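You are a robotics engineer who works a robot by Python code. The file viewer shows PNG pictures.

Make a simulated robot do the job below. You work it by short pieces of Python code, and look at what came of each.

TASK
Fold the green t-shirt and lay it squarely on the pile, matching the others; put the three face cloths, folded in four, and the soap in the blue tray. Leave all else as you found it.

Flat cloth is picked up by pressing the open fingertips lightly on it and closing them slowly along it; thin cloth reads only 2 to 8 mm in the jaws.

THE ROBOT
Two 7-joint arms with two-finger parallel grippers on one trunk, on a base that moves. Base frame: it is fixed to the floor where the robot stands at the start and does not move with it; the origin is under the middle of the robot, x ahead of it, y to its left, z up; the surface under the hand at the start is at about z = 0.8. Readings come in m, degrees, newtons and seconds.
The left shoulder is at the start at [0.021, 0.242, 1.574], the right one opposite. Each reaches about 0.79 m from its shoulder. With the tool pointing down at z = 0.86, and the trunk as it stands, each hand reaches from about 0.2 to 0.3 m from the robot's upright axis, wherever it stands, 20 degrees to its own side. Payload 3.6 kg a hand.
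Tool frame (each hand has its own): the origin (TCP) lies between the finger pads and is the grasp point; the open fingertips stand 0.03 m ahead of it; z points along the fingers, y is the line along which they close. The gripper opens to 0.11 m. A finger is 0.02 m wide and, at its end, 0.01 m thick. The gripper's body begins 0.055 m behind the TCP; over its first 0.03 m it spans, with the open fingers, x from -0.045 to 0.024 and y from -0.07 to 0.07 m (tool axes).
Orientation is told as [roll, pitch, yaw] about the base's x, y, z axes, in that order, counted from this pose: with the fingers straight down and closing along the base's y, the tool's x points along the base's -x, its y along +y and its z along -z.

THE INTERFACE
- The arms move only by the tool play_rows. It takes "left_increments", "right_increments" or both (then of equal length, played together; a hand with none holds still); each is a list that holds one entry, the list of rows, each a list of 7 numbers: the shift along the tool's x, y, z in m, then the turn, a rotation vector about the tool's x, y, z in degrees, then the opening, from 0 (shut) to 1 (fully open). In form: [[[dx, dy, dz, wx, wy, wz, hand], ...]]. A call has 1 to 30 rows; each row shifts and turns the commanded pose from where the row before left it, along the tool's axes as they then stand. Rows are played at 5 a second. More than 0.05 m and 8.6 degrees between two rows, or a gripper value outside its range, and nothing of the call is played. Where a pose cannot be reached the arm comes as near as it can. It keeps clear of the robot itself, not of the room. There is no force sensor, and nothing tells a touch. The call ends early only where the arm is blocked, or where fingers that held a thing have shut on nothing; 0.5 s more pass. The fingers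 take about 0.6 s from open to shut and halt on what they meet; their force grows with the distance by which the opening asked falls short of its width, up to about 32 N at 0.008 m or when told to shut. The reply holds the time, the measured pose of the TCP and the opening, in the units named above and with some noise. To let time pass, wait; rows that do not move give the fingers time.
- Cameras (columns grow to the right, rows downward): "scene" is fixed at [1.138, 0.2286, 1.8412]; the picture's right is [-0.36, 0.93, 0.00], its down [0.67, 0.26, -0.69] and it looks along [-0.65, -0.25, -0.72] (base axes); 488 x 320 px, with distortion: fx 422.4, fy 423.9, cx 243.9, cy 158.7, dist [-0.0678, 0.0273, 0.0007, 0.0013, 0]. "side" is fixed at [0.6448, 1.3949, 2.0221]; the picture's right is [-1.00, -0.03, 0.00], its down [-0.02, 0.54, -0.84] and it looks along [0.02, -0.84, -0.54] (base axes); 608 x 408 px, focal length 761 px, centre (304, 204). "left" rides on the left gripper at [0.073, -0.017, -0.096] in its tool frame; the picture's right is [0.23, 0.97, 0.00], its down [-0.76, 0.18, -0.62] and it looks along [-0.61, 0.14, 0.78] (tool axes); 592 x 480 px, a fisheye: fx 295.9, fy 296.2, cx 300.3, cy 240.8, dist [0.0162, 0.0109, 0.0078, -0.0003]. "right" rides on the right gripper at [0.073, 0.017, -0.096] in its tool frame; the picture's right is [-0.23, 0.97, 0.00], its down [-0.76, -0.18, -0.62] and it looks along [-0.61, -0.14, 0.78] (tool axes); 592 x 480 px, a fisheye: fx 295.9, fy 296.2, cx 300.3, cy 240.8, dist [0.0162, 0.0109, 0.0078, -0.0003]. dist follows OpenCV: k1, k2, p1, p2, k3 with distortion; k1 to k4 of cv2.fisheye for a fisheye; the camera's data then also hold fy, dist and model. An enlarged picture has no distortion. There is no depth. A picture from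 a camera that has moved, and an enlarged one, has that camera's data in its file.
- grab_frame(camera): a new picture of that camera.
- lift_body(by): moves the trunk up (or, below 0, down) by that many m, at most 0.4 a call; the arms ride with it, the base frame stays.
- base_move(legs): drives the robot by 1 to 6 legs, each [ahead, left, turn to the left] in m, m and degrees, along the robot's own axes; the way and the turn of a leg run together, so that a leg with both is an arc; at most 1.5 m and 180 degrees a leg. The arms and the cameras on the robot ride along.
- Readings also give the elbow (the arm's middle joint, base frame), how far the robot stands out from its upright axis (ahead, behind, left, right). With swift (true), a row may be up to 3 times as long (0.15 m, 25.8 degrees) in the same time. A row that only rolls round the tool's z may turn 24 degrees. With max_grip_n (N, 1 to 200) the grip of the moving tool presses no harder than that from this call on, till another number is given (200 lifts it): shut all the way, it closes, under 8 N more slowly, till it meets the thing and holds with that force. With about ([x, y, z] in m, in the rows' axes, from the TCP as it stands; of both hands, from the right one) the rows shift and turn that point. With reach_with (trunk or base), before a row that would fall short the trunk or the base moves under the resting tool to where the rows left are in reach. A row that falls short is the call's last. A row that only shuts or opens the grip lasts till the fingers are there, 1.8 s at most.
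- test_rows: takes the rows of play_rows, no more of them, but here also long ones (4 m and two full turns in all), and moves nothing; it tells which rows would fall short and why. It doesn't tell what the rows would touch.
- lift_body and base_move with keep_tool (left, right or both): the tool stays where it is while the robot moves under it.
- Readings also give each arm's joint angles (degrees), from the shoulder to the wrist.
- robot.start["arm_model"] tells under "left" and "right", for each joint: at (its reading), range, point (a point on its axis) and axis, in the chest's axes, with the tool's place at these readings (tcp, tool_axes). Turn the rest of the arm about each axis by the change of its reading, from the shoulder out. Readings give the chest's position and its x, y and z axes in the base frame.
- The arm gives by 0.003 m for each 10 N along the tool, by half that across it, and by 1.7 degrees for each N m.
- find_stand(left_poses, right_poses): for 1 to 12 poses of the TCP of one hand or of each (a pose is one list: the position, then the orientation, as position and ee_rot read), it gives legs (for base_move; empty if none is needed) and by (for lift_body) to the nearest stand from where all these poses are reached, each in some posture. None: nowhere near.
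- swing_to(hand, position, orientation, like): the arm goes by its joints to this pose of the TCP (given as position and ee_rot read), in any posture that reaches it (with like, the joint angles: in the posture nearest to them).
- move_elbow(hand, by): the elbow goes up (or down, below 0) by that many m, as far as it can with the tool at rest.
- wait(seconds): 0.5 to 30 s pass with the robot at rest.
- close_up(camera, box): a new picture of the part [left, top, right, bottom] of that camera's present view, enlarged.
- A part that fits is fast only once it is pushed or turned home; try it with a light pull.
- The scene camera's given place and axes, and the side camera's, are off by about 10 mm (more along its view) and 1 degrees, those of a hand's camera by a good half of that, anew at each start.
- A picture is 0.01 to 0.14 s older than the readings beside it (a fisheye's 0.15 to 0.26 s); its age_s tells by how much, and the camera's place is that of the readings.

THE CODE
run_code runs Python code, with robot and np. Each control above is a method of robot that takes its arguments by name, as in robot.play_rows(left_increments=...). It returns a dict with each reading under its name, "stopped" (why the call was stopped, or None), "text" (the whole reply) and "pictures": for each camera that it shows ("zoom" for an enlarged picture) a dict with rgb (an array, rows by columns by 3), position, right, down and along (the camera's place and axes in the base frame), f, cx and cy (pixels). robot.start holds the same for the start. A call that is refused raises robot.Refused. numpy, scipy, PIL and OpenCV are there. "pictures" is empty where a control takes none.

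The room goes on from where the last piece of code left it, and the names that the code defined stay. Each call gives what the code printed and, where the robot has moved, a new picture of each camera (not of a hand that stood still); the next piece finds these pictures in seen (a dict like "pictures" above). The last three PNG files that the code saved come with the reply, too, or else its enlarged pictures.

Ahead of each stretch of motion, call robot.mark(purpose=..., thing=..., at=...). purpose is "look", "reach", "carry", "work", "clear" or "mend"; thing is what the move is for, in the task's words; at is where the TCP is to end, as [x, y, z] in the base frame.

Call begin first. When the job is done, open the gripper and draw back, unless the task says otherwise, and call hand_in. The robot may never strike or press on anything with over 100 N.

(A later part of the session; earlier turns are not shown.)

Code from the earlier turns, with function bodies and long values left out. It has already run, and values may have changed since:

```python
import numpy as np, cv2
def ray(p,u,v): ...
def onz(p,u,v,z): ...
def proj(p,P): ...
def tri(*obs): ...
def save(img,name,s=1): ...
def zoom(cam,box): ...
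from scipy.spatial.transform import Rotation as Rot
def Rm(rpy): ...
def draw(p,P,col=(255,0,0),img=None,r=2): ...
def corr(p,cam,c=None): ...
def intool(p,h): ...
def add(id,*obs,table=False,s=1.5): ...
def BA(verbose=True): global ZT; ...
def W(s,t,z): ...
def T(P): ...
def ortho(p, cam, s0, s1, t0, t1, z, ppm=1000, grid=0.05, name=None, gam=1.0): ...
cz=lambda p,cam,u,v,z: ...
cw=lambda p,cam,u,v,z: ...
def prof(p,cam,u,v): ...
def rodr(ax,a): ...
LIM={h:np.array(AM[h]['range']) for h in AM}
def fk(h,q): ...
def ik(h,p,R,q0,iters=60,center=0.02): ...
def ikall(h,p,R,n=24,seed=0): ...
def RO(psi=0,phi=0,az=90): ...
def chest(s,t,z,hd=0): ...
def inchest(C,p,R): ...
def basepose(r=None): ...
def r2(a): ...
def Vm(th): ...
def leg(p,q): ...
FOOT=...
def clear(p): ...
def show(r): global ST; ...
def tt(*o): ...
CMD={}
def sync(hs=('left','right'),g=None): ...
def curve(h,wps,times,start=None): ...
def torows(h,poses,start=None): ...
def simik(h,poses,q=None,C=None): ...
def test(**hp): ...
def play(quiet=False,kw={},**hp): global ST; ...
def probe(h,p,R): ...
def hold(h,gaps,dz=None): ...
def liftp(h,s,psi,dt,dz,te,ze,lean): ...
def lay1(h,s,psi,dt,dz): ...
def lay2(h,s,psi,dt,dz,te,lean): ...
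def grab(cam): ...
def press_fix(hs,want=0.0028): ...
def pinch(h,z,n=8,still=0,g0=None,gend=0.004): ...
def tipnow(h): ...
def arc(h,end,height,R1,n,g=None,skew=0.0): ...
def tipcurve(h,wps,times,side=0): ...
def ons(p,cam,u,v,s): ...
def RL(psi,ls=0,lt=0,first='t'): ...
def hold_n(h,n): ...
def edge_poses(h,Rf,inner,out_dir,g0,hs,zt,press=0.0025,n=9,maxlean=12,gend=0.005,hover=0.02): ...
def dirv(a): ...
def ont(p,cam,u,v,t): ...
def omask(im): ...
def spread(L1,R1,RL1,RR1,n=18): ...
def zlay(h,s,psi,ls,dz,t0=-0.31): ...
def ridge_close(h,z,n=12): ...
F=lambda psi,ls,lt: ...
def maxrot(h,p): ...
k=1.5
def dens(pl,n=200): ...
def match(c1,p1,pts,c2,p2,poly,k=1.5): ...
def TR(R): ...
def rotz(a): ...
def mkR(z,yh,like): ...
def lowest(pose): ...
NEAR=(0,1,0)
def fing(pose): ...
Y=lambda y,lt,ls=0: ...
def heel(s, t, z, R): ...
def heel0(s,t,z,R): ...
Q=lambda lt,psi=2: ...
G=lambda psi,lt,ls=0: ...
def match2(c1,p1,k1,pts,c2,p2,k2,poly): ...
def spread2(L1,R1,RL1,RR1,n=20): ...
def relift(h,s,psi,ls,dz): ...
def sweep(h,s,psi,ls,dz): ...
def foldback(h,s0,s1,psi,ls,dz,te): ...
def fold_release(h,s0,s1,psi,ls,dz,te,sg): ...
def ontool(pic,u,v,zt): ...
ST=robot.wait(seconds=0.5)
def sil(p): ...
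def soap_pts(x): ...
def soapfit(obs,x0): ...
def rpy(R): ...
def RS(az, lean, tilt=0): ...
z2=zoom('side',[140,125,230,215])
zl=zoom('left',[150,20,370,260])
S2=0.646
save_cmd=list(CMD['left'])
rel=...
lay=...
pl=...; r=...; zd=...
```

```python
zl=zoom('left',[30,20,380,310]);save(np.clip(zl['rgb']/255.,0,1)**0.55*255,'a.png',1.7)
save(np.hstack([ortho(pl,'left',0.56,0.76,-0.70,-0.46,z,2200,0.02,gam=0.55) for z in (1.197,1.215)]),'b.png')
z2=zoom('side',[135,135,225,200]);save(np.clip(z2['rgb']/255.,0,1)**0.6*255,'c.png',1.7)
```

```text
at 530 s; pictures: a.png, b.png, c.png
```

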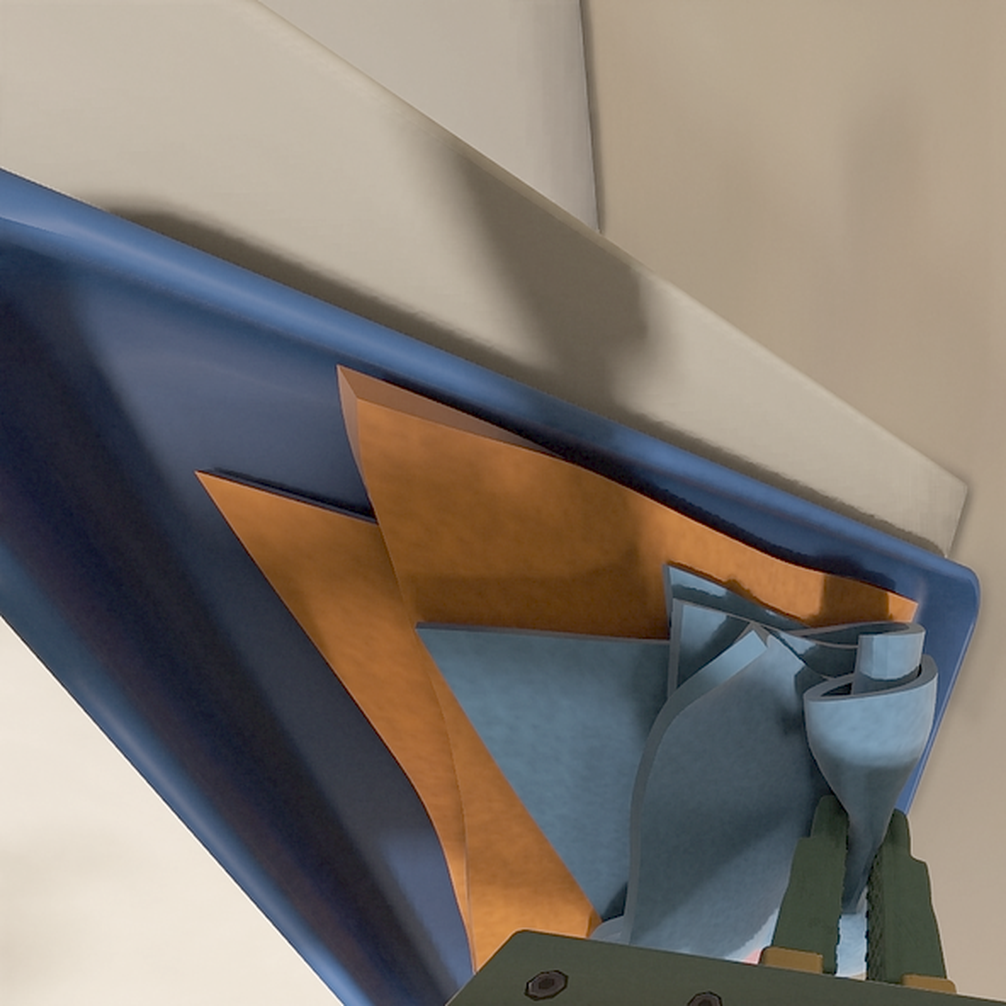

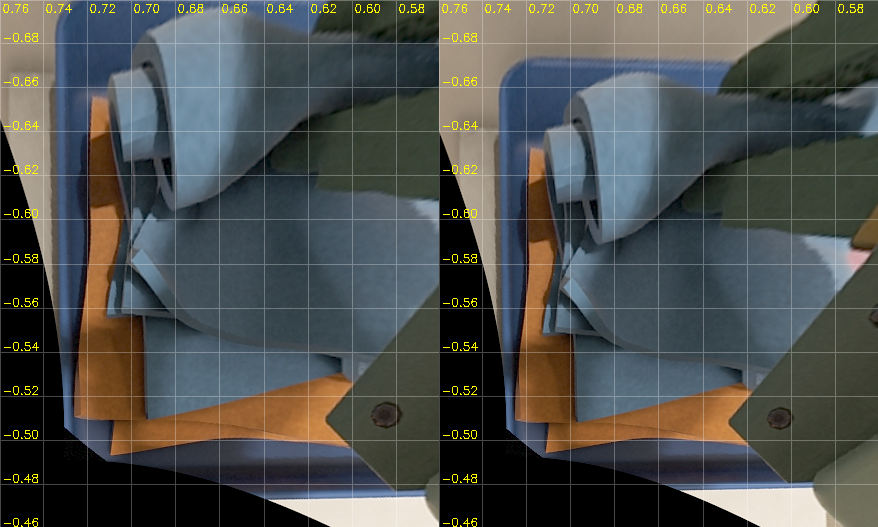

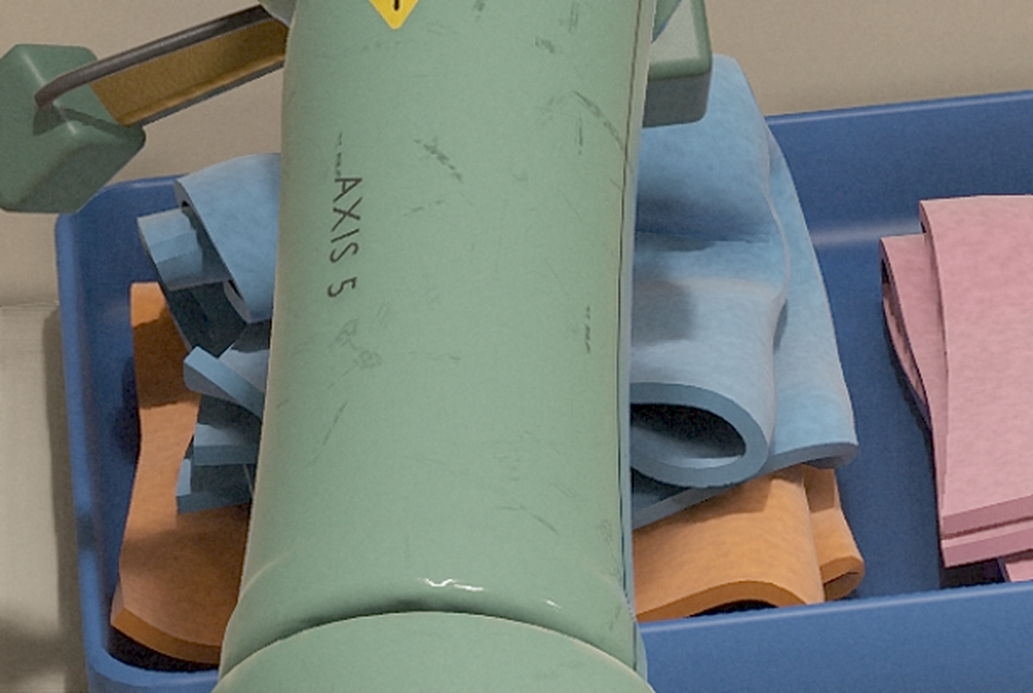

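```python
bk=tipcurve('left',[((S2,-0.565,1.278),Y(1,44),None),((S2,-0.515,1.322),Y(1,41),None),((S2,-0.462,1.333),Y(1,40),None)],[4,8,13])
r=test(left=bk)
if 'every row' in r['text']:
    robot.mark(purpose='mend',thing='blue face cloth',at=list(bk[-1][0]))
    r=play(left=bk)
    pl=grab('left');zl=zoom('left',[130,10,370,260]);save(np.clip(zl['rgb']/255.,0,1)**0.6*255,'a.png',1.5)
    zr=zoom('right',[280,220,390,295]);save(zr['rgb'],'b.png',1.4)
    z2=zoom('side',[135,125,230,210]);save(np.clip(z2['rgb']/255.,0,1)**0.6*255,'c.png',1.5)
```

```text
every row is in reach
t 532.8 stopped None base [  0.316   0.182 -90.15 ] chest z 1.1943
  left [ 0.646  -0.4427  1.3579] rot [40.3, 0.1, -165.0] gap 0.0094 q [130.1, 40.8, -82.2, 65.4, 117.7, -109.3, -29.7] elb [ 0.74 -0.11  1.33]
  right [ 0.1348 -0.4057  1.2785] rot [-9.4, -34.8, 9.7] gap 0.0792 q [120.0, 35.1, -80.7, 65.2, 151.7, -105.4, -11.7] elb [-0.08 -0.14  1.3 ]
  err left [ 0.3 -0.   1.9] mm [-0.3 -0.1 -0.2] gap 0.0094
at 534 s; pictures: scene, left, side, a.png, b.png, c.png
```

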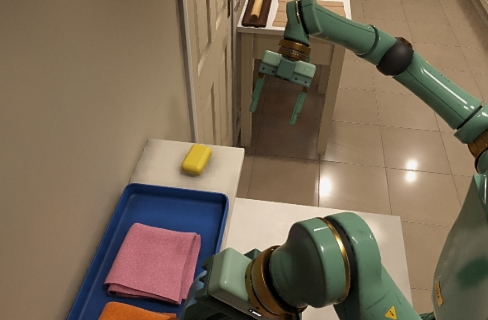

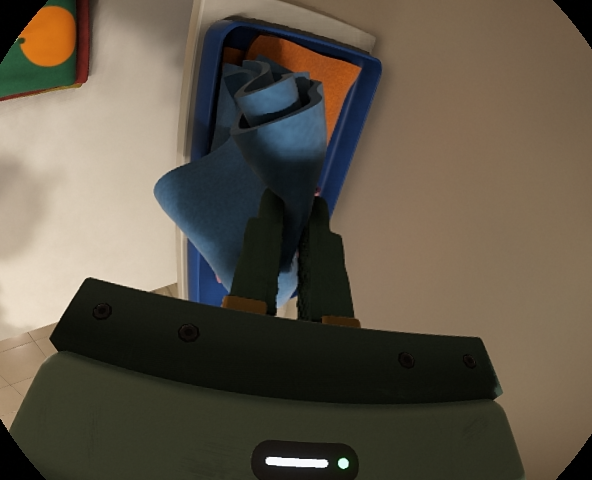

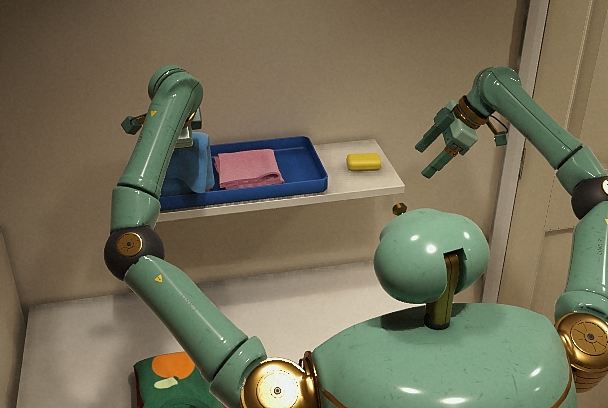

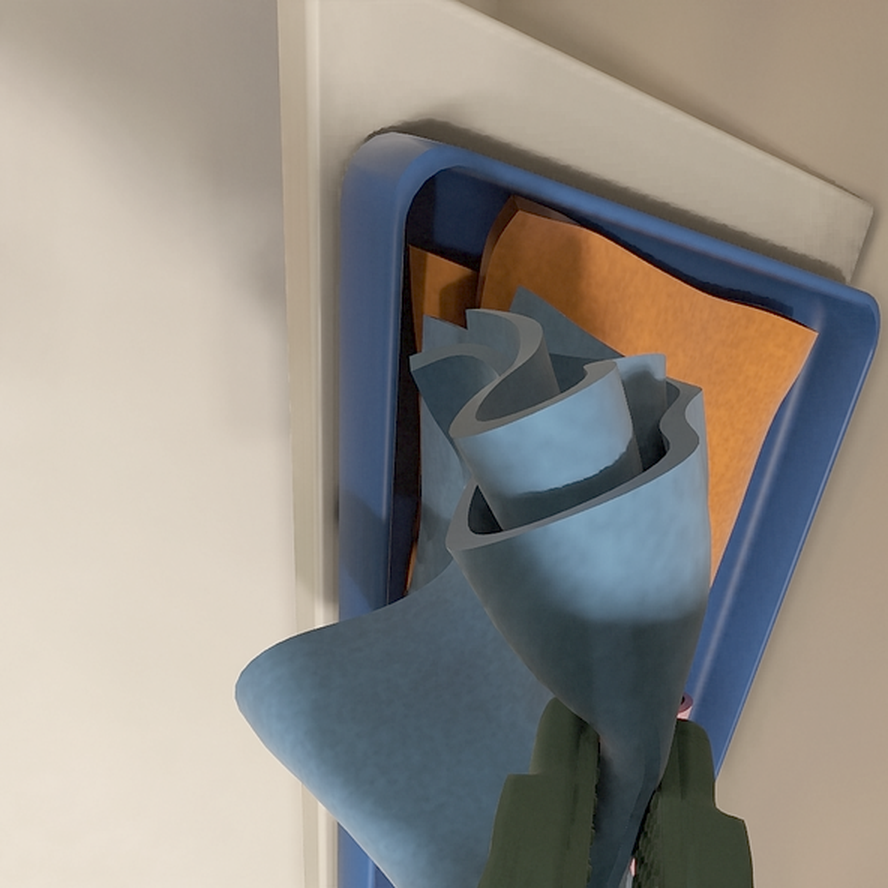

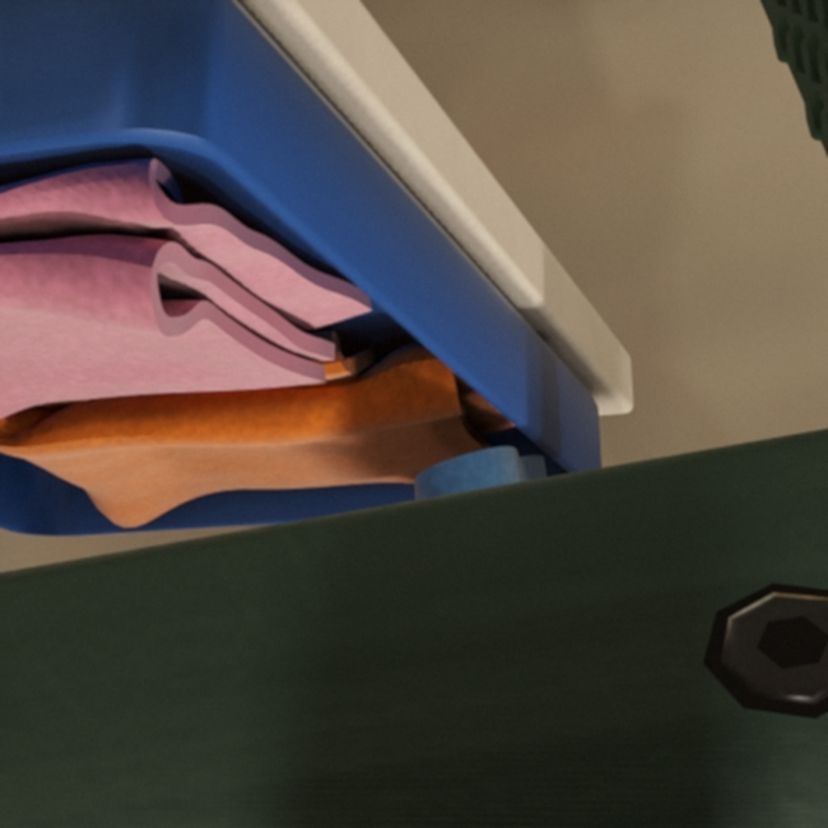

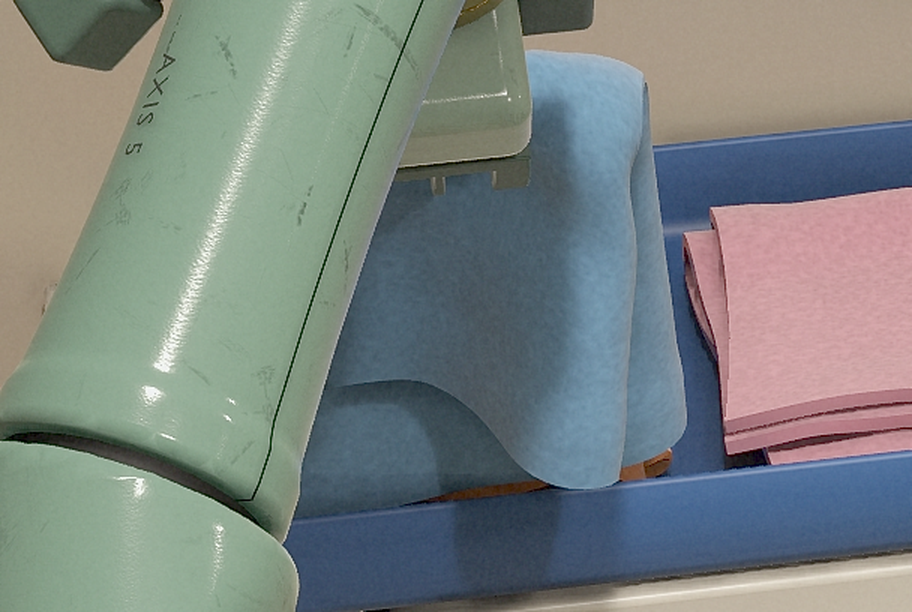

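```python
print(tt(('side',z2,686/1.5,432/1.5),('right',zr,480/1.4,450/1.4)),tt(('side',z2,625/1.5,465/1.5),('right',zr,518/1.4,448/1.4)))
print([ons(zr,'right',u/1.4,v/1.4,s).round(3) for u,v,s in ((415,478,0.585),(480,450,0.58),(518,448,0.59),(545,458,0.66))])
for nm,(u,v) in dict(farouter=(518,287),c2=(425,316),c3=(468,310),c4=(410,358)).items():
    print(nm,[cz(zl,'left',u/1.5,v/1.5,z).round(3) for z in (1.195,1.21,1.225,1.25)])
print('orange corner',cz(zl,'left',512/1.5,196/1.5,1.195),cz(zl,'left',410/1.5,245/1.5,1.18))
```

```text
(array([ 0.5759, -0.4755,  1.217 ]), [0.0011, 0.0011]) (array([ 0.5946, -0.4685,  1.2133]), [0.0004, 0.0004])
[array([ 0.585, -0.495,  1.221]), array([ 0.58 , -0.476,  1.215]), array([ 0.59 , -0.467,  1.214]), array([ 0.66 , -0.472,  1.205])]
farouter [array([ 0.709, -0.52 ,  1.195]), array([ 0.71 , -0.511,  1.21 ]), array([ 0.711, -0.501,  1.225]), array([ 0.712, -0.484,  1.25 ])]
c2 [array([ 0.698, -0.492,  1.195]), array([ 0.699, -0.484,  1.21 ]), array([ 0.7  , -0.476,  1.225]), array([ 0.703, -0.463,  1.25 ])]
c3 [array([ 0.701, -0.505,  1.195]), array([ 0.702, -0.496,  1.21 ]), array([ 0.704, -0.487,  1.225]), array([ 0.706, -0.473,  1.25 ])]
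c4 [array([ 0.687, -0.488,  1.195]), array([ 0.689, -0.48 ,  1.21 ]), array([ 0.691, -0.473,  1.225]), array([ 0.695, -0.46 ,  1.25 ])]
orange corner [ 0.7291 -0.5151  1.195 ] [ 0.7119 -0.494   1.18  ]
at 534 s; pictures: none, as the robot has not moved
```

```python
S2=0.647
lay=tipcurve('left',[((S2,-0.478,1.314),Y(1,40),None),((S2,-0.503,1.292),Y(1,41),None),((S2,-0.553,1.262),Y(1,42),None),((S2+.003,-0.599,1.234),Y(2,44),None)],[3,6,11,16])
r=test(left=lay)
if 'every row' in r['text']:
    robot.mark(purpose='carry',thing='blue face cloth',at=list(lay[-1][0]))
    r=play(left=lay)
    pl=grab('left')
    save(np.hstack([np.clip(pl['rgb'][:,:400]/255.,0,1)**0.6*255,ortho(pl,'left',0.56,0.76,-0.70,-0.46,1.203,2000,0.02,gam=0.55)[:480]]),'a.png',1.4)
    zr=zoom('right',[260,210,390,300]);save(zr['rgb'],'b.png',1.3)
    z2=zoom('side',[135,135,225,200]);save(np.clip(z2['rgb']/255.,0,1)**0.6*255,'c.png',1.5)
```

```text
every row is in reach
t 537.5 stopped None base [  0.316   0.182 -90.15 ] chest z 1.1943
  left [ 0.6483 -0.5781  1.2576] rot [44.0, 0.2, -163.8] gap 0.0094 q [116.1, 21.8, -80.5, 27.7, 100.3, -81.3, -58.5] elb [ 0.64 -0.18  1.29]
  right [ 0.1345 -0.4058  1.2784] rot [-9.4, -34.8, 9.7] gap 0.0792 q [120.0, 35.1, -80.7, 65.2, 151.7, -105.4, -11.7] elb [-0.08 -0.14  1.3 ]
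  err left [-0.9  0.   2. ] mm [ 0.  -0.2  0. ] gap 0.0094
Traceback (most recent call last):
  File "code213", line 8, in <module>
    save(np.hstack([np.clip(pl['rgb'][:,:400]/255.,0,1)**0.6*255,ortho(pl,'left',0.56,0.76,-0.70,-0.46,1.203,2000,0.02,gam=0.55)[:480]]),'a.png',1.4)
         ~~~~~~~~~^^^^^^^^^^^^^^^^^^^^^^^^^^^^^^^^^^^^^^^^^^^^^^^^^^^^^^^^^^^^^^^^^^^^^^^^^^^^^^^^^^^^^^^^^^^^^^^^^^^^^^^^^^^^^^^^^^^^^^
ValueError: all the input array dimensions except for the concatenation axis must match exactly, but along dimension 0, the array at index 0 has size 480 and the array at index 1 has size 479
at 538 s; pictures: scene, left, side
```

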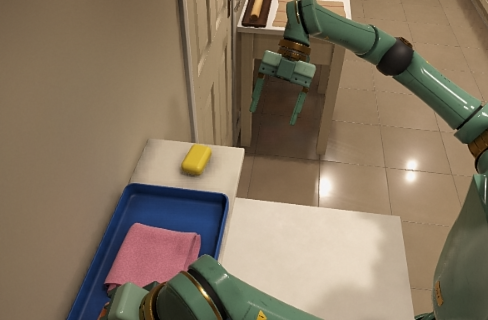

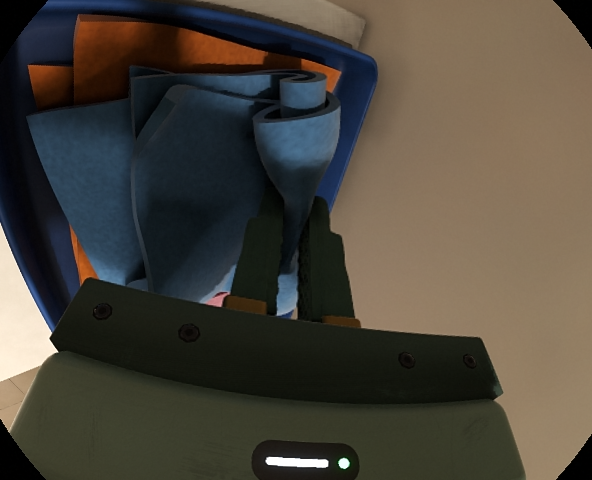

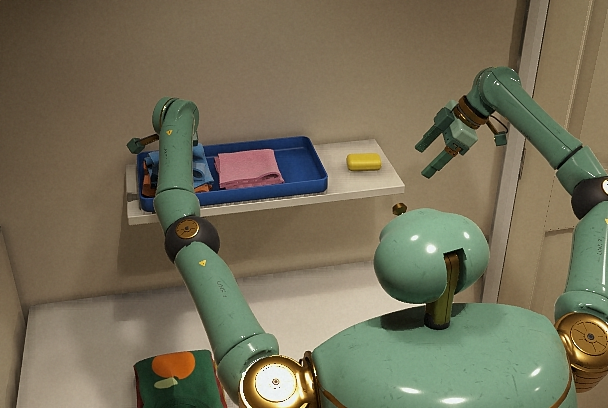

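```python
save(np.hstack([(np.clip(pl['rgb'][:,:400]/255.,0,1)**0.6*255)[:478],ortho(pl,'left',0.56,0.76,-0.70,-0.46,1.203,2000,0.02,gam=0.55)[:478]]),'a.png',1.4)
zr=zoom('right',[260,210,390,300]);save(zr['rgb'],'b.png',1.3)
z2=zoom('side',[135,135,225,200]);save(np.clip(z2['rgb']/255.,0,1)**0.6*255,'c.png',1.5)
```

```text
at 538 s; pictures: a.png, b.png, c.png
```

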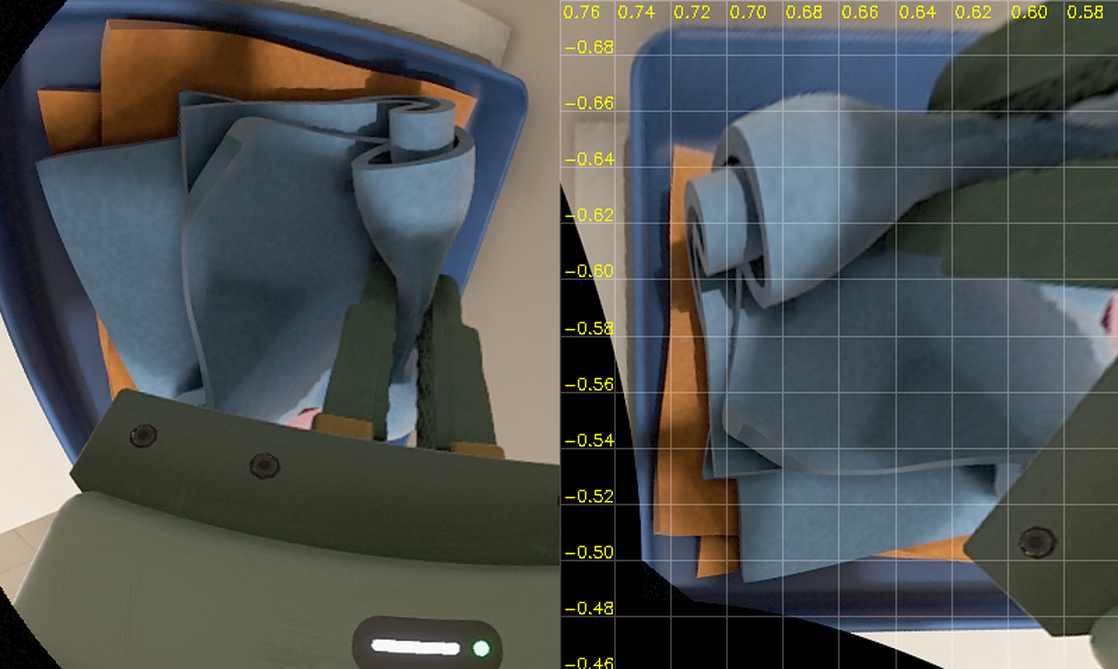

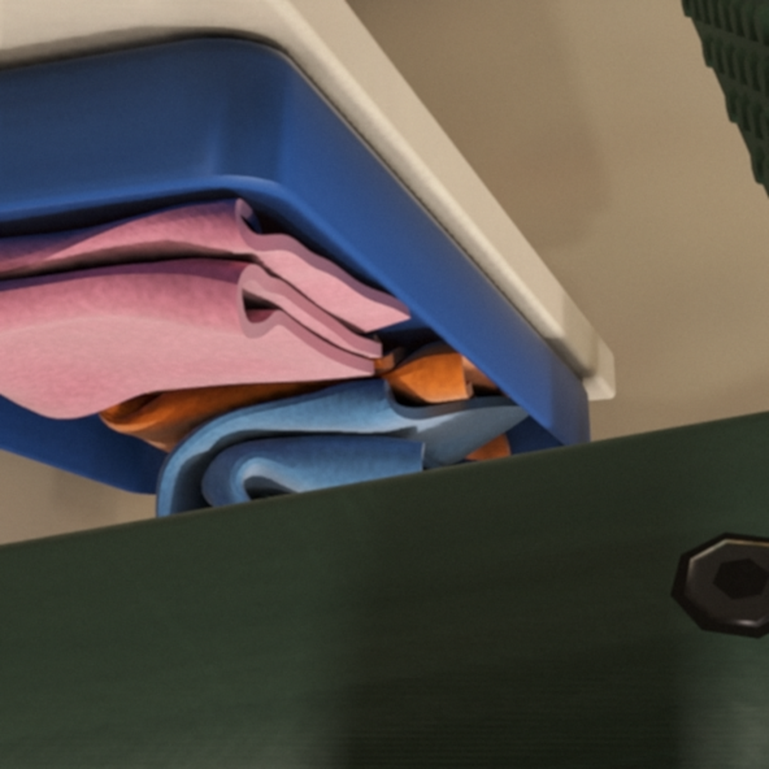

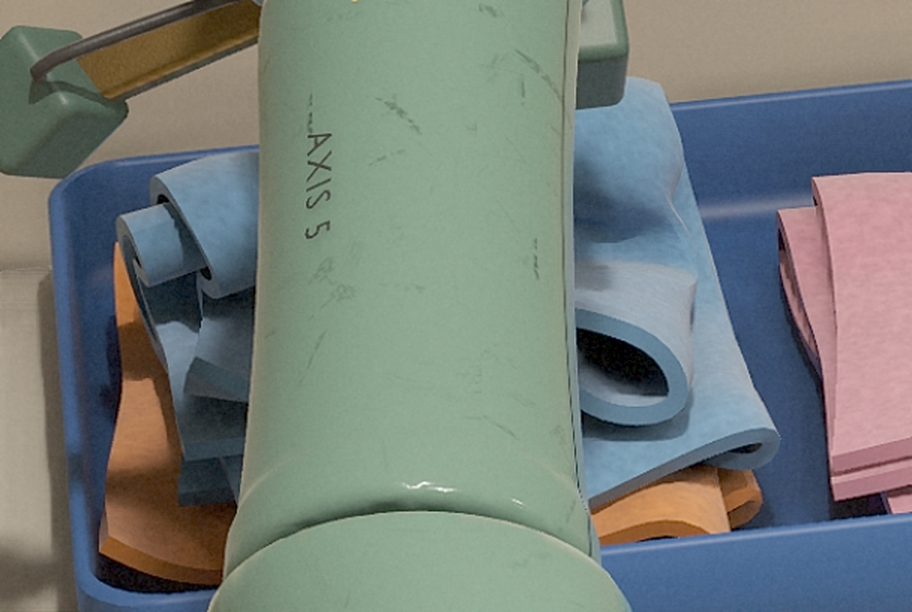

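```python
s_=S2+.003
b0=tipcurve('left',[((s_,-0.589,1.232),Y(2,45),None)],[3])
save_cmd=list(CMD['left']);CMD['left']=list(b0[-1])
rel=tipcurve('left',[((s_,-0.585,1.227),Y(2,47),0.033),((s_+.008,-0.610,1.236),Y(1,53),None),((s_+.008,-0.583,1.279),Y(1,50),None),((s_+.004,-0.51,1.305),Y(0,44),None)],[4,8,12,16],side=NEAR)
CMD['left']=save_cmd
r=test(left=b0+rel)
if 'every row' in r['text']:
    robot.mark(purpose='clear',thing='blue face cloth',at=list(rel[-1][0]))
    r=play(left=b0+rel)
    pl=grab('left')
    save(np.hstack([(np.clip(pl['rgb'][:,:460]/255.,0,1)**0.6*255)[:478],ortho(pl,'left',0.54,0.76,-0.70,-0.46,1.21,2000,0.02,gam=0.55)[:478]]),'a.png',1.4)
    zr=zoom('right',[260,210,390,300]);save(zr['rgb'],'b.png',1.3)
    z2=zoom('side',[135,135,225,200]);save(np.clip(z2['rgb']/255.,0,1)**0.6*255,'c.png',1.5)
```

```text
every row is in reach
t 541.8 stopped None base [  0.316   0.182 -90.15 ] chest z 1.1946
  left [ 0.6529 -0.5043  1.3442] rot [44.4, 0.1, -166.1] gap 0.0331 q [125.2, 34.0, -80.3, 50.3, 108.4, -96.9, -44.6] elb [ 0.71 -0.13  1.32]
  right [ 0.1345 -0.4058  1.2783] rot [-9.4, -34.8, 9.7] gap 0.0792 q [120.0, 35.1, -80.7, 65.2, 151.7, -105.4, -11.7] elb [-0.08 -0.14  1.3 ]
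  err left [-1.1  0.3  2.7] mm [-0.4 -0.1 -0.3] gap 0.0331
at 542 s; pictures: scene, left, side, a.png, b.png, c.png
```

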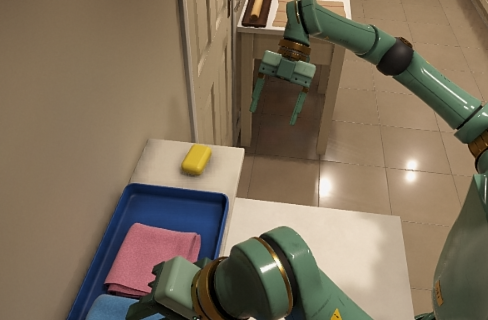

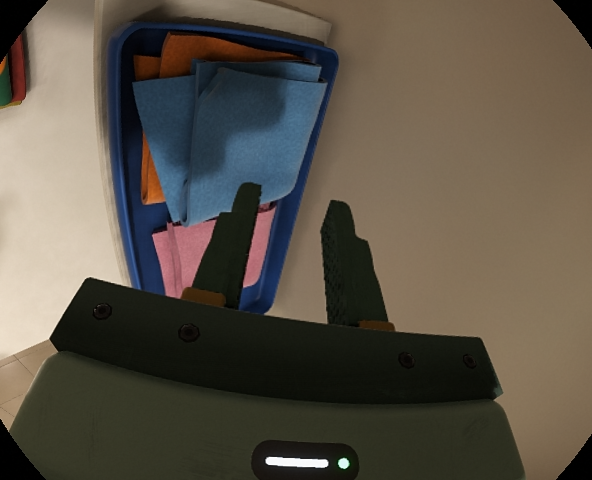

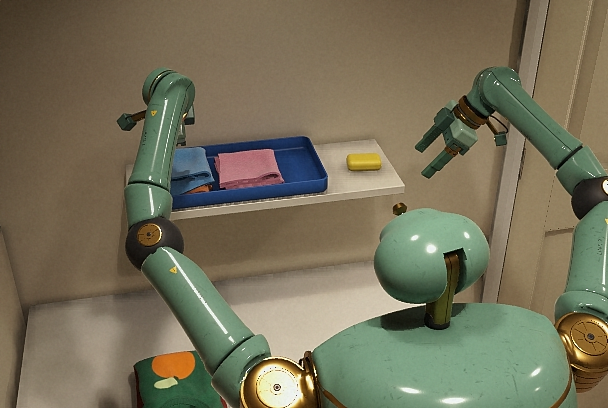

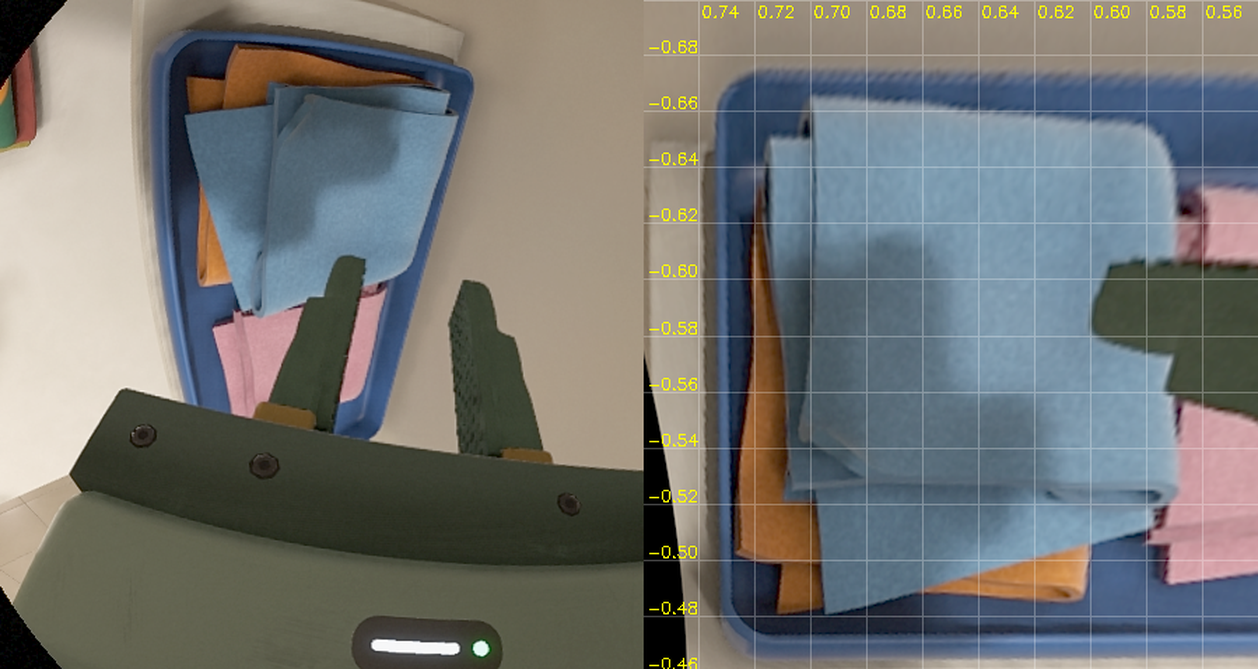

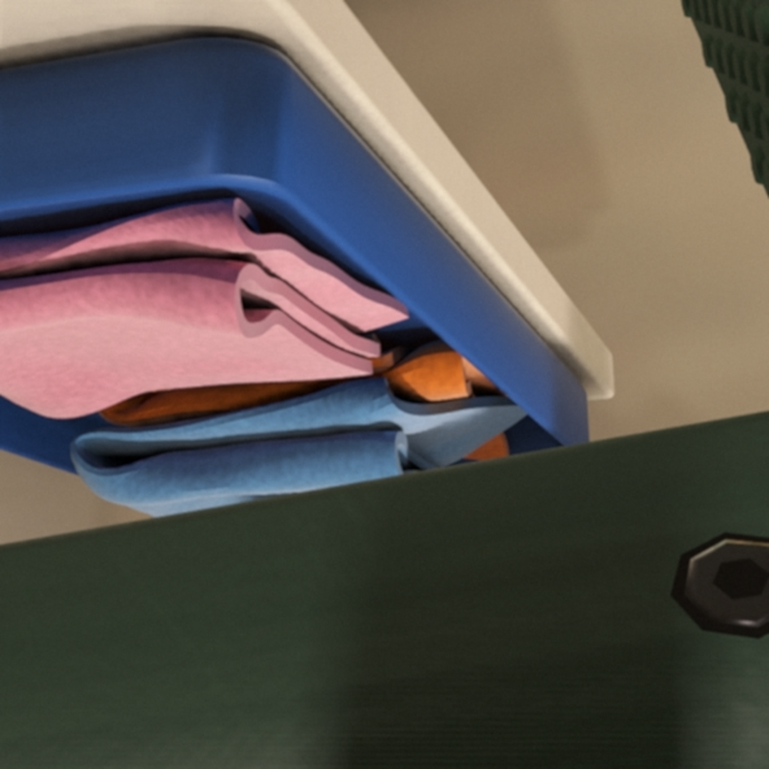

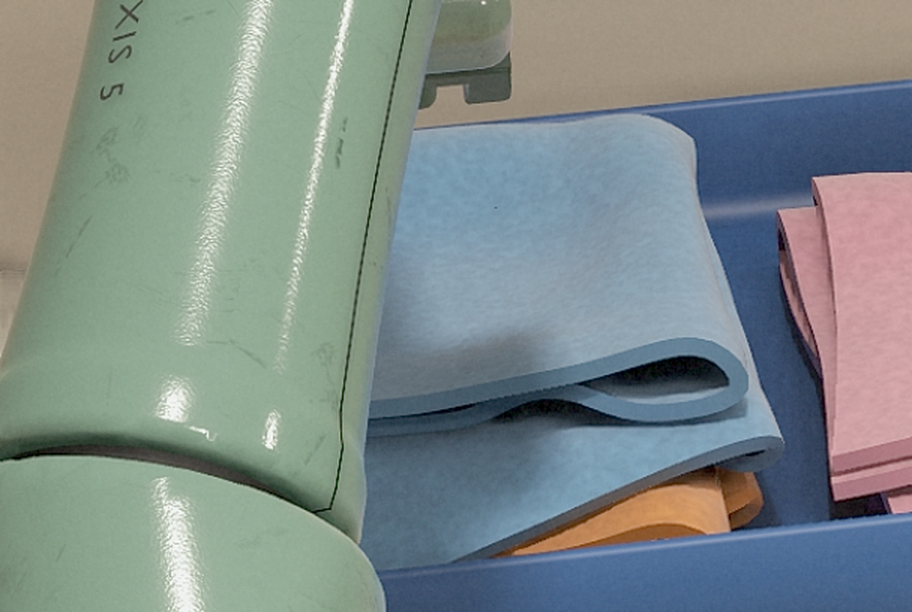

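```python
pd=grab('side');print('table far +s corner',cz(pd,'side',29,305,0.8035),cz(pd,'side',17,400,0.8035))
p0=basepose();print(p0)
def clr(p):
    out=[]
    for o in ([0.025,-0.025],[0.065,-0.025],[0.025,-0.07],[0.635,0.26],[0.635,0.32],[0.69,0.22]):
        l=r2(-p[2])@(np.array(o)-p[:2]);out.append(-cv2.pointPolygonTest(FOOT,(float(l[0]),float(l[1])),True))
    return min(out[:3]),min(out[3:])
def along(lg):
    return [np.r_[p0[:2]+r2(p0[2])@(Vm(lg[2]*u)@(np.array(lg[:2])*u)),p0[2]+lg[2]*u] for u in np.linspace(0.01,1,25)]
def turned(pb):
    Rz=Rot.from_euler('z',pb[2]-p0[2],degrees=True).as_matrix();c=np.array(ST['chest position'])
    return (W(pb[0],pb[1],0)+Rz@(c-W(p0[0],p0[1],0)),Rz@np.array(ST['chest axes']).T)
for lg in ([0,0,25],[0,0.02,25],[-0.01,0.025,28],[0,0.03,26],[-0.015,0.03,30],[-0.02,0.02,32]):
    P_=along(lg);c=np.array([clr(p) for p in P_]);Cn=turned(P_[-1]);o=[]
    for p,R in ((W(0.225,-0.562,1.19),rotz(-10)@F(90,-35,0)),(W(0.382,-0.56,1.2),rotz(-90)@F(90,-35,0))):
        q,e,a,P=ik('right',*inchest(Cn,p,R),np.array(ST['right_joint angles']),iters=200,center=0.004);o.append((q.round(0).tolist(),round(float(e),4)))
    print(lg,P_[-1].round(3),c.min(0).round(3),o)
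print(LIM['right'])
```

```text
table far +s corner [ 1.0402 -0.6922  0.8035] [ 1.0389 -0.3695  0.8035]
[  0.3159   0.1819 -90.15  ]
[0, 0, 25] [  0.316   0.182 -65.15 ] [0.012 0.049] [([100.0, 41.0, -48.0, 43.0, 130.0, -123.0, -9.0], 0.0), ([112.0, 23.0, -82.0, 56.0, 98.0, -107.0, 89.0], 0.0)]
[0, 0.02, 25] [  0.335   0.186 -65.15 ] [0.017 0.033] [([101.0, 41.0, -47.0, 39.0, 130.0, -125.0, -11.0], 0.0), ([112.0, 26.0, -82.0, 58.0, 98.0, -107.0, 88.0], 0.0)]
[-0.01, 0.025, 28] [  0.338   0.197 -62.15 ] [0.019 0.022] [([101.0, 44.0, -46.0, 38.0, 130.0, -127.0, -12.0], 0.0), ([112.0, 30.0, -82.0, 60.0, 98.0, -107.0, 88.0], 0.0)]
[0, 0.03, 26] [  0.345   0.189 -64.15 ] [0.019 0.022] [([101.0, 43.0, -47.0, 40.0, 131.0, -126.0, -11.0], 0.0), ([112.0, 29.0, -83.0, 61.0, 99.0, -107.0, 89.0], 0.0)]
[-0.015, 0.03, 30] [  0.341   0.204 -60.15 ] [0.021 0.013] [([102.0, 47.0, -46.0, 37.0, 130.0, -127.0, -12.0], 0.0), ([112.0, 34.0, -83.0, 62.0, 98.0, -108.0, 88.0], 0.0)]
[-0.02, 0.02, 32] [  0.329   0.206 -58.15 ] [0.019 0.018] [([101.0, 50.0, -48.0, 40.0, 132.0, -126.0, -11.0], 0.0), ([112.0, 36.0, -83.0, 62.0, 98.0, -108.0, 89.0], 0.0)]
[[ -66.  170.]
 [ -23.  147.]
 [-147.  147.]
 [   2.  144.]
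 [-164.  164.]
 [-164.  164.]
 [-172.  172.]]
at 542 s; pictures: none, as the robot has not moved
```

```python
for lg in ([-0.005,0.02,20],[-0.008,0.022,22],[-0.012,0.025,24]):
    P_=along(lg);c=np.array([clr(p) for p in P_]);Cn=turned(P_[-1]);o=[]
    for p,R in ((W(0.222,-0.562,1.19),rotz(-10)@F(90,-35,0)),(W(0.222,-0.562,1.25),rotz(-10)@F(90,-35,0)),(W(0.382,-0.56,1.25),rotz(-90)@F(90,-35,0))):
        q,e,a,P=ik('right',*inchest(Cn,p,R),np.array(ST['right_joint angles']),iters=200,center=0.004);o.append((round(q[3]),round(float(e),4)))
    print(lg,P_[-1].round(3),c.min(0).round(3),o)
pk=curve('left',[((0.625,-0.41,1.33),Y(0,38),0.07),((0.57,-0.29,1.25),Y(0,24),0.11)],[5,12])
pk=[(p,R,min(g,1.0)) for p,R,g in pk]
print(maxrot('left',pk));simik('left',pk)
r=test(left=pk)
if 'every row' in r['text']:
    robot.mark(purpose='clear',thing='blue face cloth',at=list(pk[-1][0]))
    r=play(left=pk)
    zd=zoom('side',[125,125,335,225]);save(np.clip(zd['rgb']/255.,0,1)**0.7*255,'a.png',1.8)
```

```text
[-0.005, 0.02, 20] [  0.335   0.19  -70.15 ] [0.019 0.036] [(11, 0.0012), (2, 0.0209), (32, 0.0)]
[-0.008, 0.022, 22] [  0.336   0.194 -68.15 ] [0.02  0.032] [(19, 0.0), (2, 0.0181), (37, 0.0)]
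[-0.012, 0.025, 24] [  0.338   0.199 -66.15 ] [0.021 0.027] [(22, 0.0), (2, 0.0166), (41, 0.0)]
(np.float64(0.0294), np.float64(2.0))
    left 2 [ 0.64  -0.456  1.337] [ 125.   41.  -78.   66.  114. -108.  -31.] err 0.000 0.0 elb [ 0.74 -0.12  1.31] wr [ 0.64 -0.33  1.48]
    left 5 [ 0.617 -0.39   1.323] [ 128.   47.  -80.   84.  124. -117.  -14.] err 0.000 0.0 elb [ 0.77 -0.09  1.31] wr [ 0.62 -0.28  1.48]
    left 8 [ 0.587 -0.324  1.279] [ 131.   53.  -85.  102.  134. -119.    0.] err 0.000 0.0 elb [ 0.79 -0.07  1.31] wr [ 0.59 -0.23  1.44]
    left 11 [ 0.57 -0.29  1.25] [ 133.   54.  -89.  109.  140. -120.    7.] err 0.000 0.0 elb [ 0.79 -0.06  1.31] wr [ 0.57 -0.21  1.42]
every row is in reach
t 544.6 stopped None base [  0.316   0.182 -90.15 ] chest z 1.1933
  left [ 0.57   -0.2899  1.2509] rot [24.2, 0.3, -165.9] gap 0.1099 q [137.2, 53.8, -93.7, 109.0, 140.1, -117.2, 4.9] elb [ 0.79 -0.06  1.32]
  right [ 0.1346 -0.4058  1.2784] rot [-9.4, -34.8, 9.7] gap 0.0792 q [120.2, 35.1, -80.6, 65.2, 151.8, -105.5, -11.6] elb [-0.08 -0.14  1.3 ]
  err left [0.  0.1 0.9] mm [-0.2 -0.3 -0.1] gap 0.1099
at 545 s; pictures: scene, left, side, a.png
```

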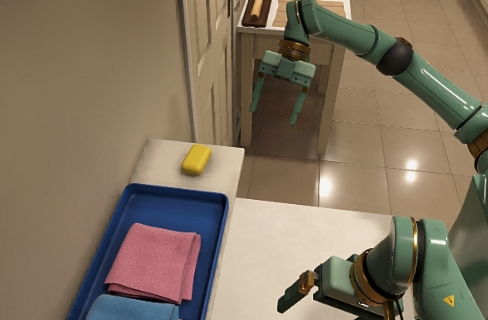

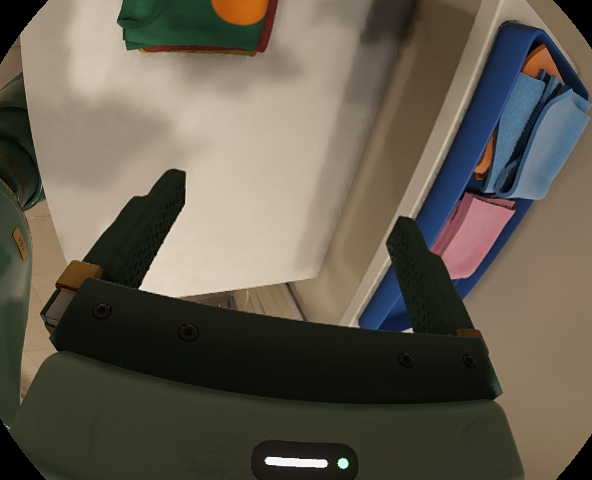

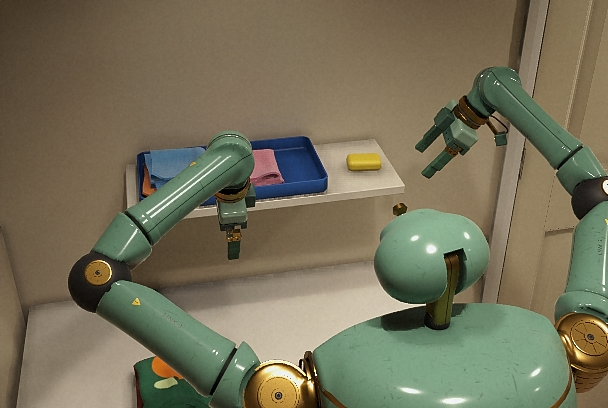

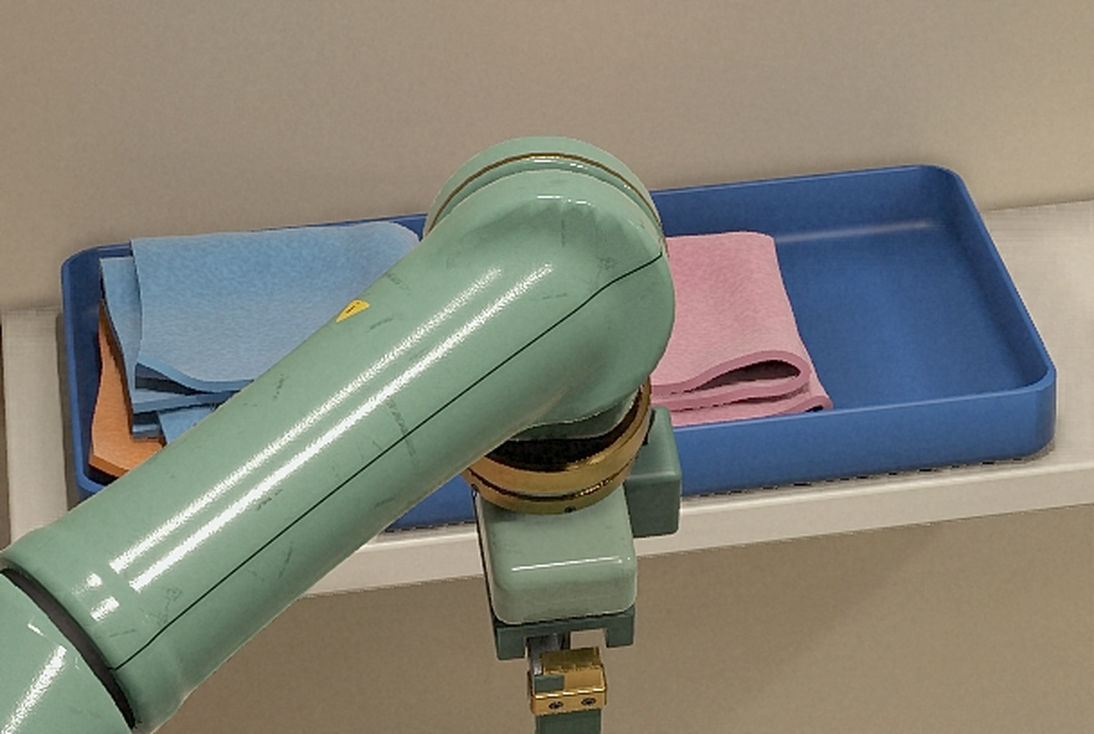

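```python
lg=[0.0,0.02,27]
P_=along(lg);c=np.array([clr(p) for p in P_]);Cn=turned(P_[-1]);print(P_[-1].round(3),c.min(0).round(3))
ok=True
for p,R in ((W(0.213,-0.56,1.2),rotz(-10)@F(90,-38,0)),(W(0.185,-0.552,1.235),rotz(-12)@F(90,-38,3)),(W(0.26,-0.55,1.25),rotz(-30)@F(90,-38,0)),(W(0.382,-0.56,1.25),rotz(-90)@F(90,-38,0)),(CMD['right'][0],CMD['right'][1])):
    q,e,a,P=ik('right',*inchest(Cn,p,R),np.array(ST['right_joint angles']),iters=200,center=0.004);print(q.round(0),round(float(e),4));ok&=e<0.001
if ok:
    robot.mark(purpose='reach',thing='soap',at=list(CMD['right'][0]))
    ST=robot.base_move(legs=[lg],keep_tool='right');show(ST);print(ST['text'].split('chest axes')[-1])
    gl,gr=CMD['left'][2],CMD['right'][2];sync();CMD['left'][2]=gl;CMD['right'][2]=gr
    zs=zoom('scene',[150,125,250,215]);zd=zoom('side',[290,125,400,205]);pr=grab('right');save(pr['rgb'],'a.png',1.5)
    print(soapfit([('scene',zs),('side',zd)],[0.225,-0.567,1.18,-9,0.076,0.047,0.027,0.01]))
```

```text
[  0.335   0.186 -63.15 ] [0.016 0.031]
[ 100.   48.  -47.   44.  134. -125.   -9.] 0.0
[ 105.   52.  -52.   47.  137. -126.   -7.] 0.0
[ 107.   50.  -60.   61.  126. -110.   15.] 0.0
[ 117.   27.  -82.   58.  100. -111.   89.] 0.0
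[ 122.   79.  -70.   90.  156. -125.   10.] 0.0
t 548.8 stopped None base [  0.338   0.183 -63.15 ] chest z 1.1932
  left [ 0.7764 -0.1165  1.2517] rot [24.2, 0.3, -138.7] gap 0.1099 q [137.3, 53.7, -93.7, 108.9, 140.2, -117.2, 4.9] elb [0.87 0.19 1.32]
  right [ 0.1377 -0.4068  1.2785] rot [-9.5, -34.8, 10.2] gap 0.0792 q [128.9, 79.2, -78.7, 90.0, 156.0, -122.2, 7.3] elb [-0.09 -0.19  1.24]
: [[0.6499, -0.7467, -0.1419], [0.7543, 0.6565, 0.0003], [0.0929, -0.1073, 0.9899]]
(array([ 0.2252, -0.5674,  1.1809, -9.6827,  0.0764,  0.0466,  0.0265,
        0.0097]), np.float64(0.58))
at 549 s; pictures: scene, right, left, side, a.png
```

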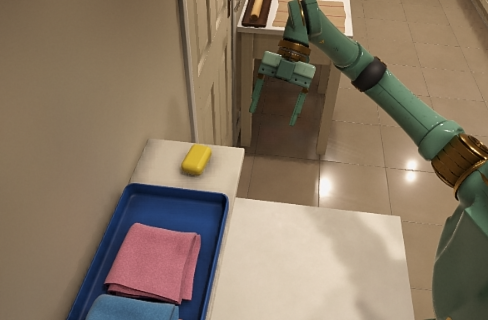

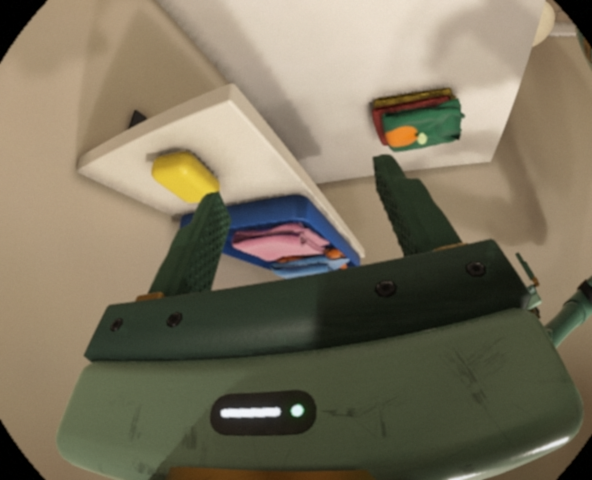

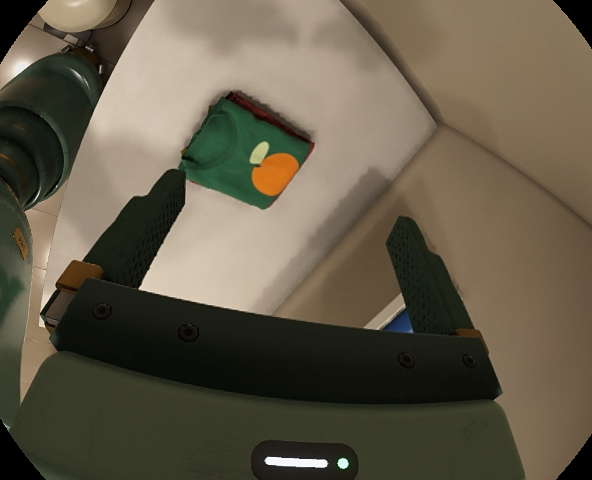

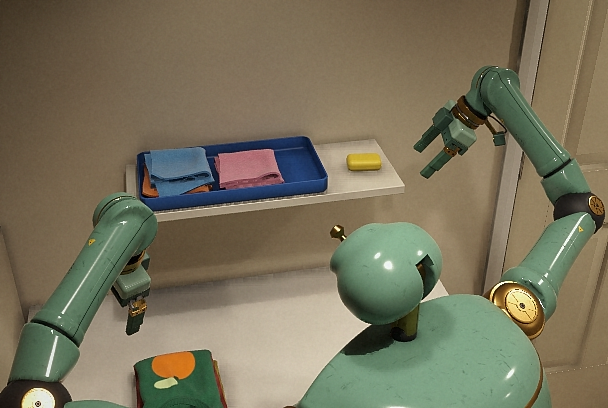

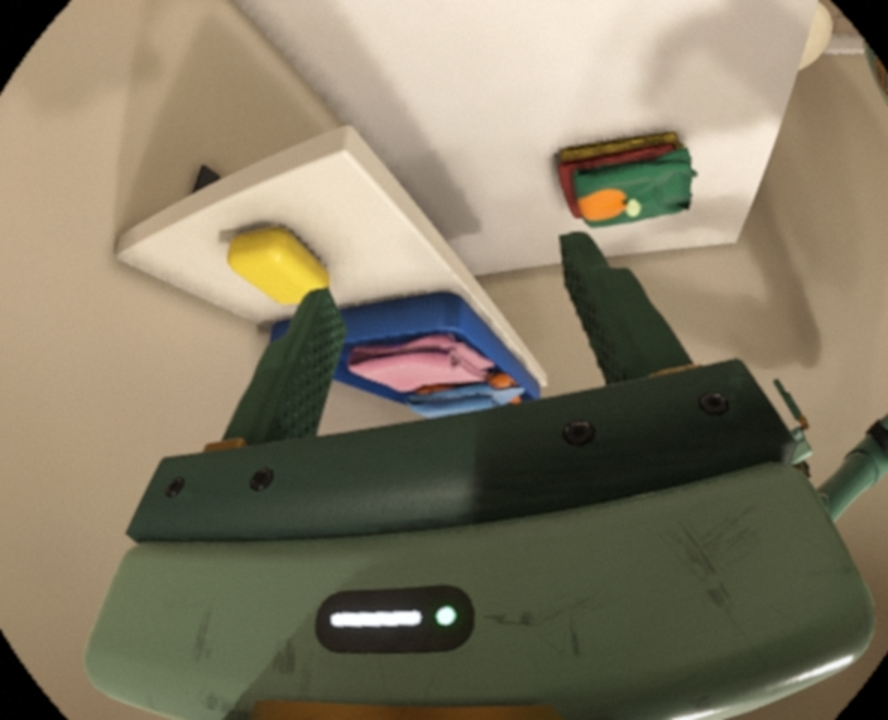

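```python
RG=rotz(-9.7)@F(90,-38,0)
ap=curve('right',[((0.16,-0.50,1.262),rotz(-10)@F(90,-37,3),0.08),((0.184,-0.555,1.238),RG,0.078)],[5,10])
print(maxrot('right',ap),[min(fing(p)) for p in ap],lowest(ap[-1]))
r=test(right=ap)
if 'every row' in r['text']:
    robot.mark(purpose='reach',thing='soap',at=list(ap[-1][0]))
    r=play(right=ap)
    pr=grab('right');save(pr['rgb'],'a.png',1.5)
    zr=zoom('right',[200,70,400,250]);save(zr['rgb'],'b.png',1.3)
```

```text
(np.float64(0.0253), np.float64(1.03)) [np.float64(1.2415), np.float64(1.2394), np.float64(1.2363), np.float64(1.2328), np.float64(1.2294), np.float64(1.225), np.float64(1.2193), np.float64(1.2137), np.float64(1.2095), np.float64(1.2082)] (np.float64(1.267), array([ 0.069, -0.535,  1.269]))
every row is in reach
t 551.0 stopped None base [  0.338   0.183 -63.15 ] chest z 1.1932
  left [ 0.7767 -0.1169  1.2516] rot [24.2, 0.3, -138.7] gap 0.1099 q [137.3, 53.7, -93.7, 108.9, 140.2, -117.3, 4.9] elb [0.86 0.19 1.32]
  right [ 0.184  -0.554   1.2378] rot [0.1, -38.1, 4.5] gap 0.0792 q [117.0, 50.8, -77.0, 37.3, 152.4, -122.2, -15.9] elb [ 0.04 -0.27  1.27]
  err right [-0.   1.  -0.2] mm [ 0.1 -0.1  0.1] gap 0.0792
at 551 s; pictures: scene, right, side, a.png, b.png
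```

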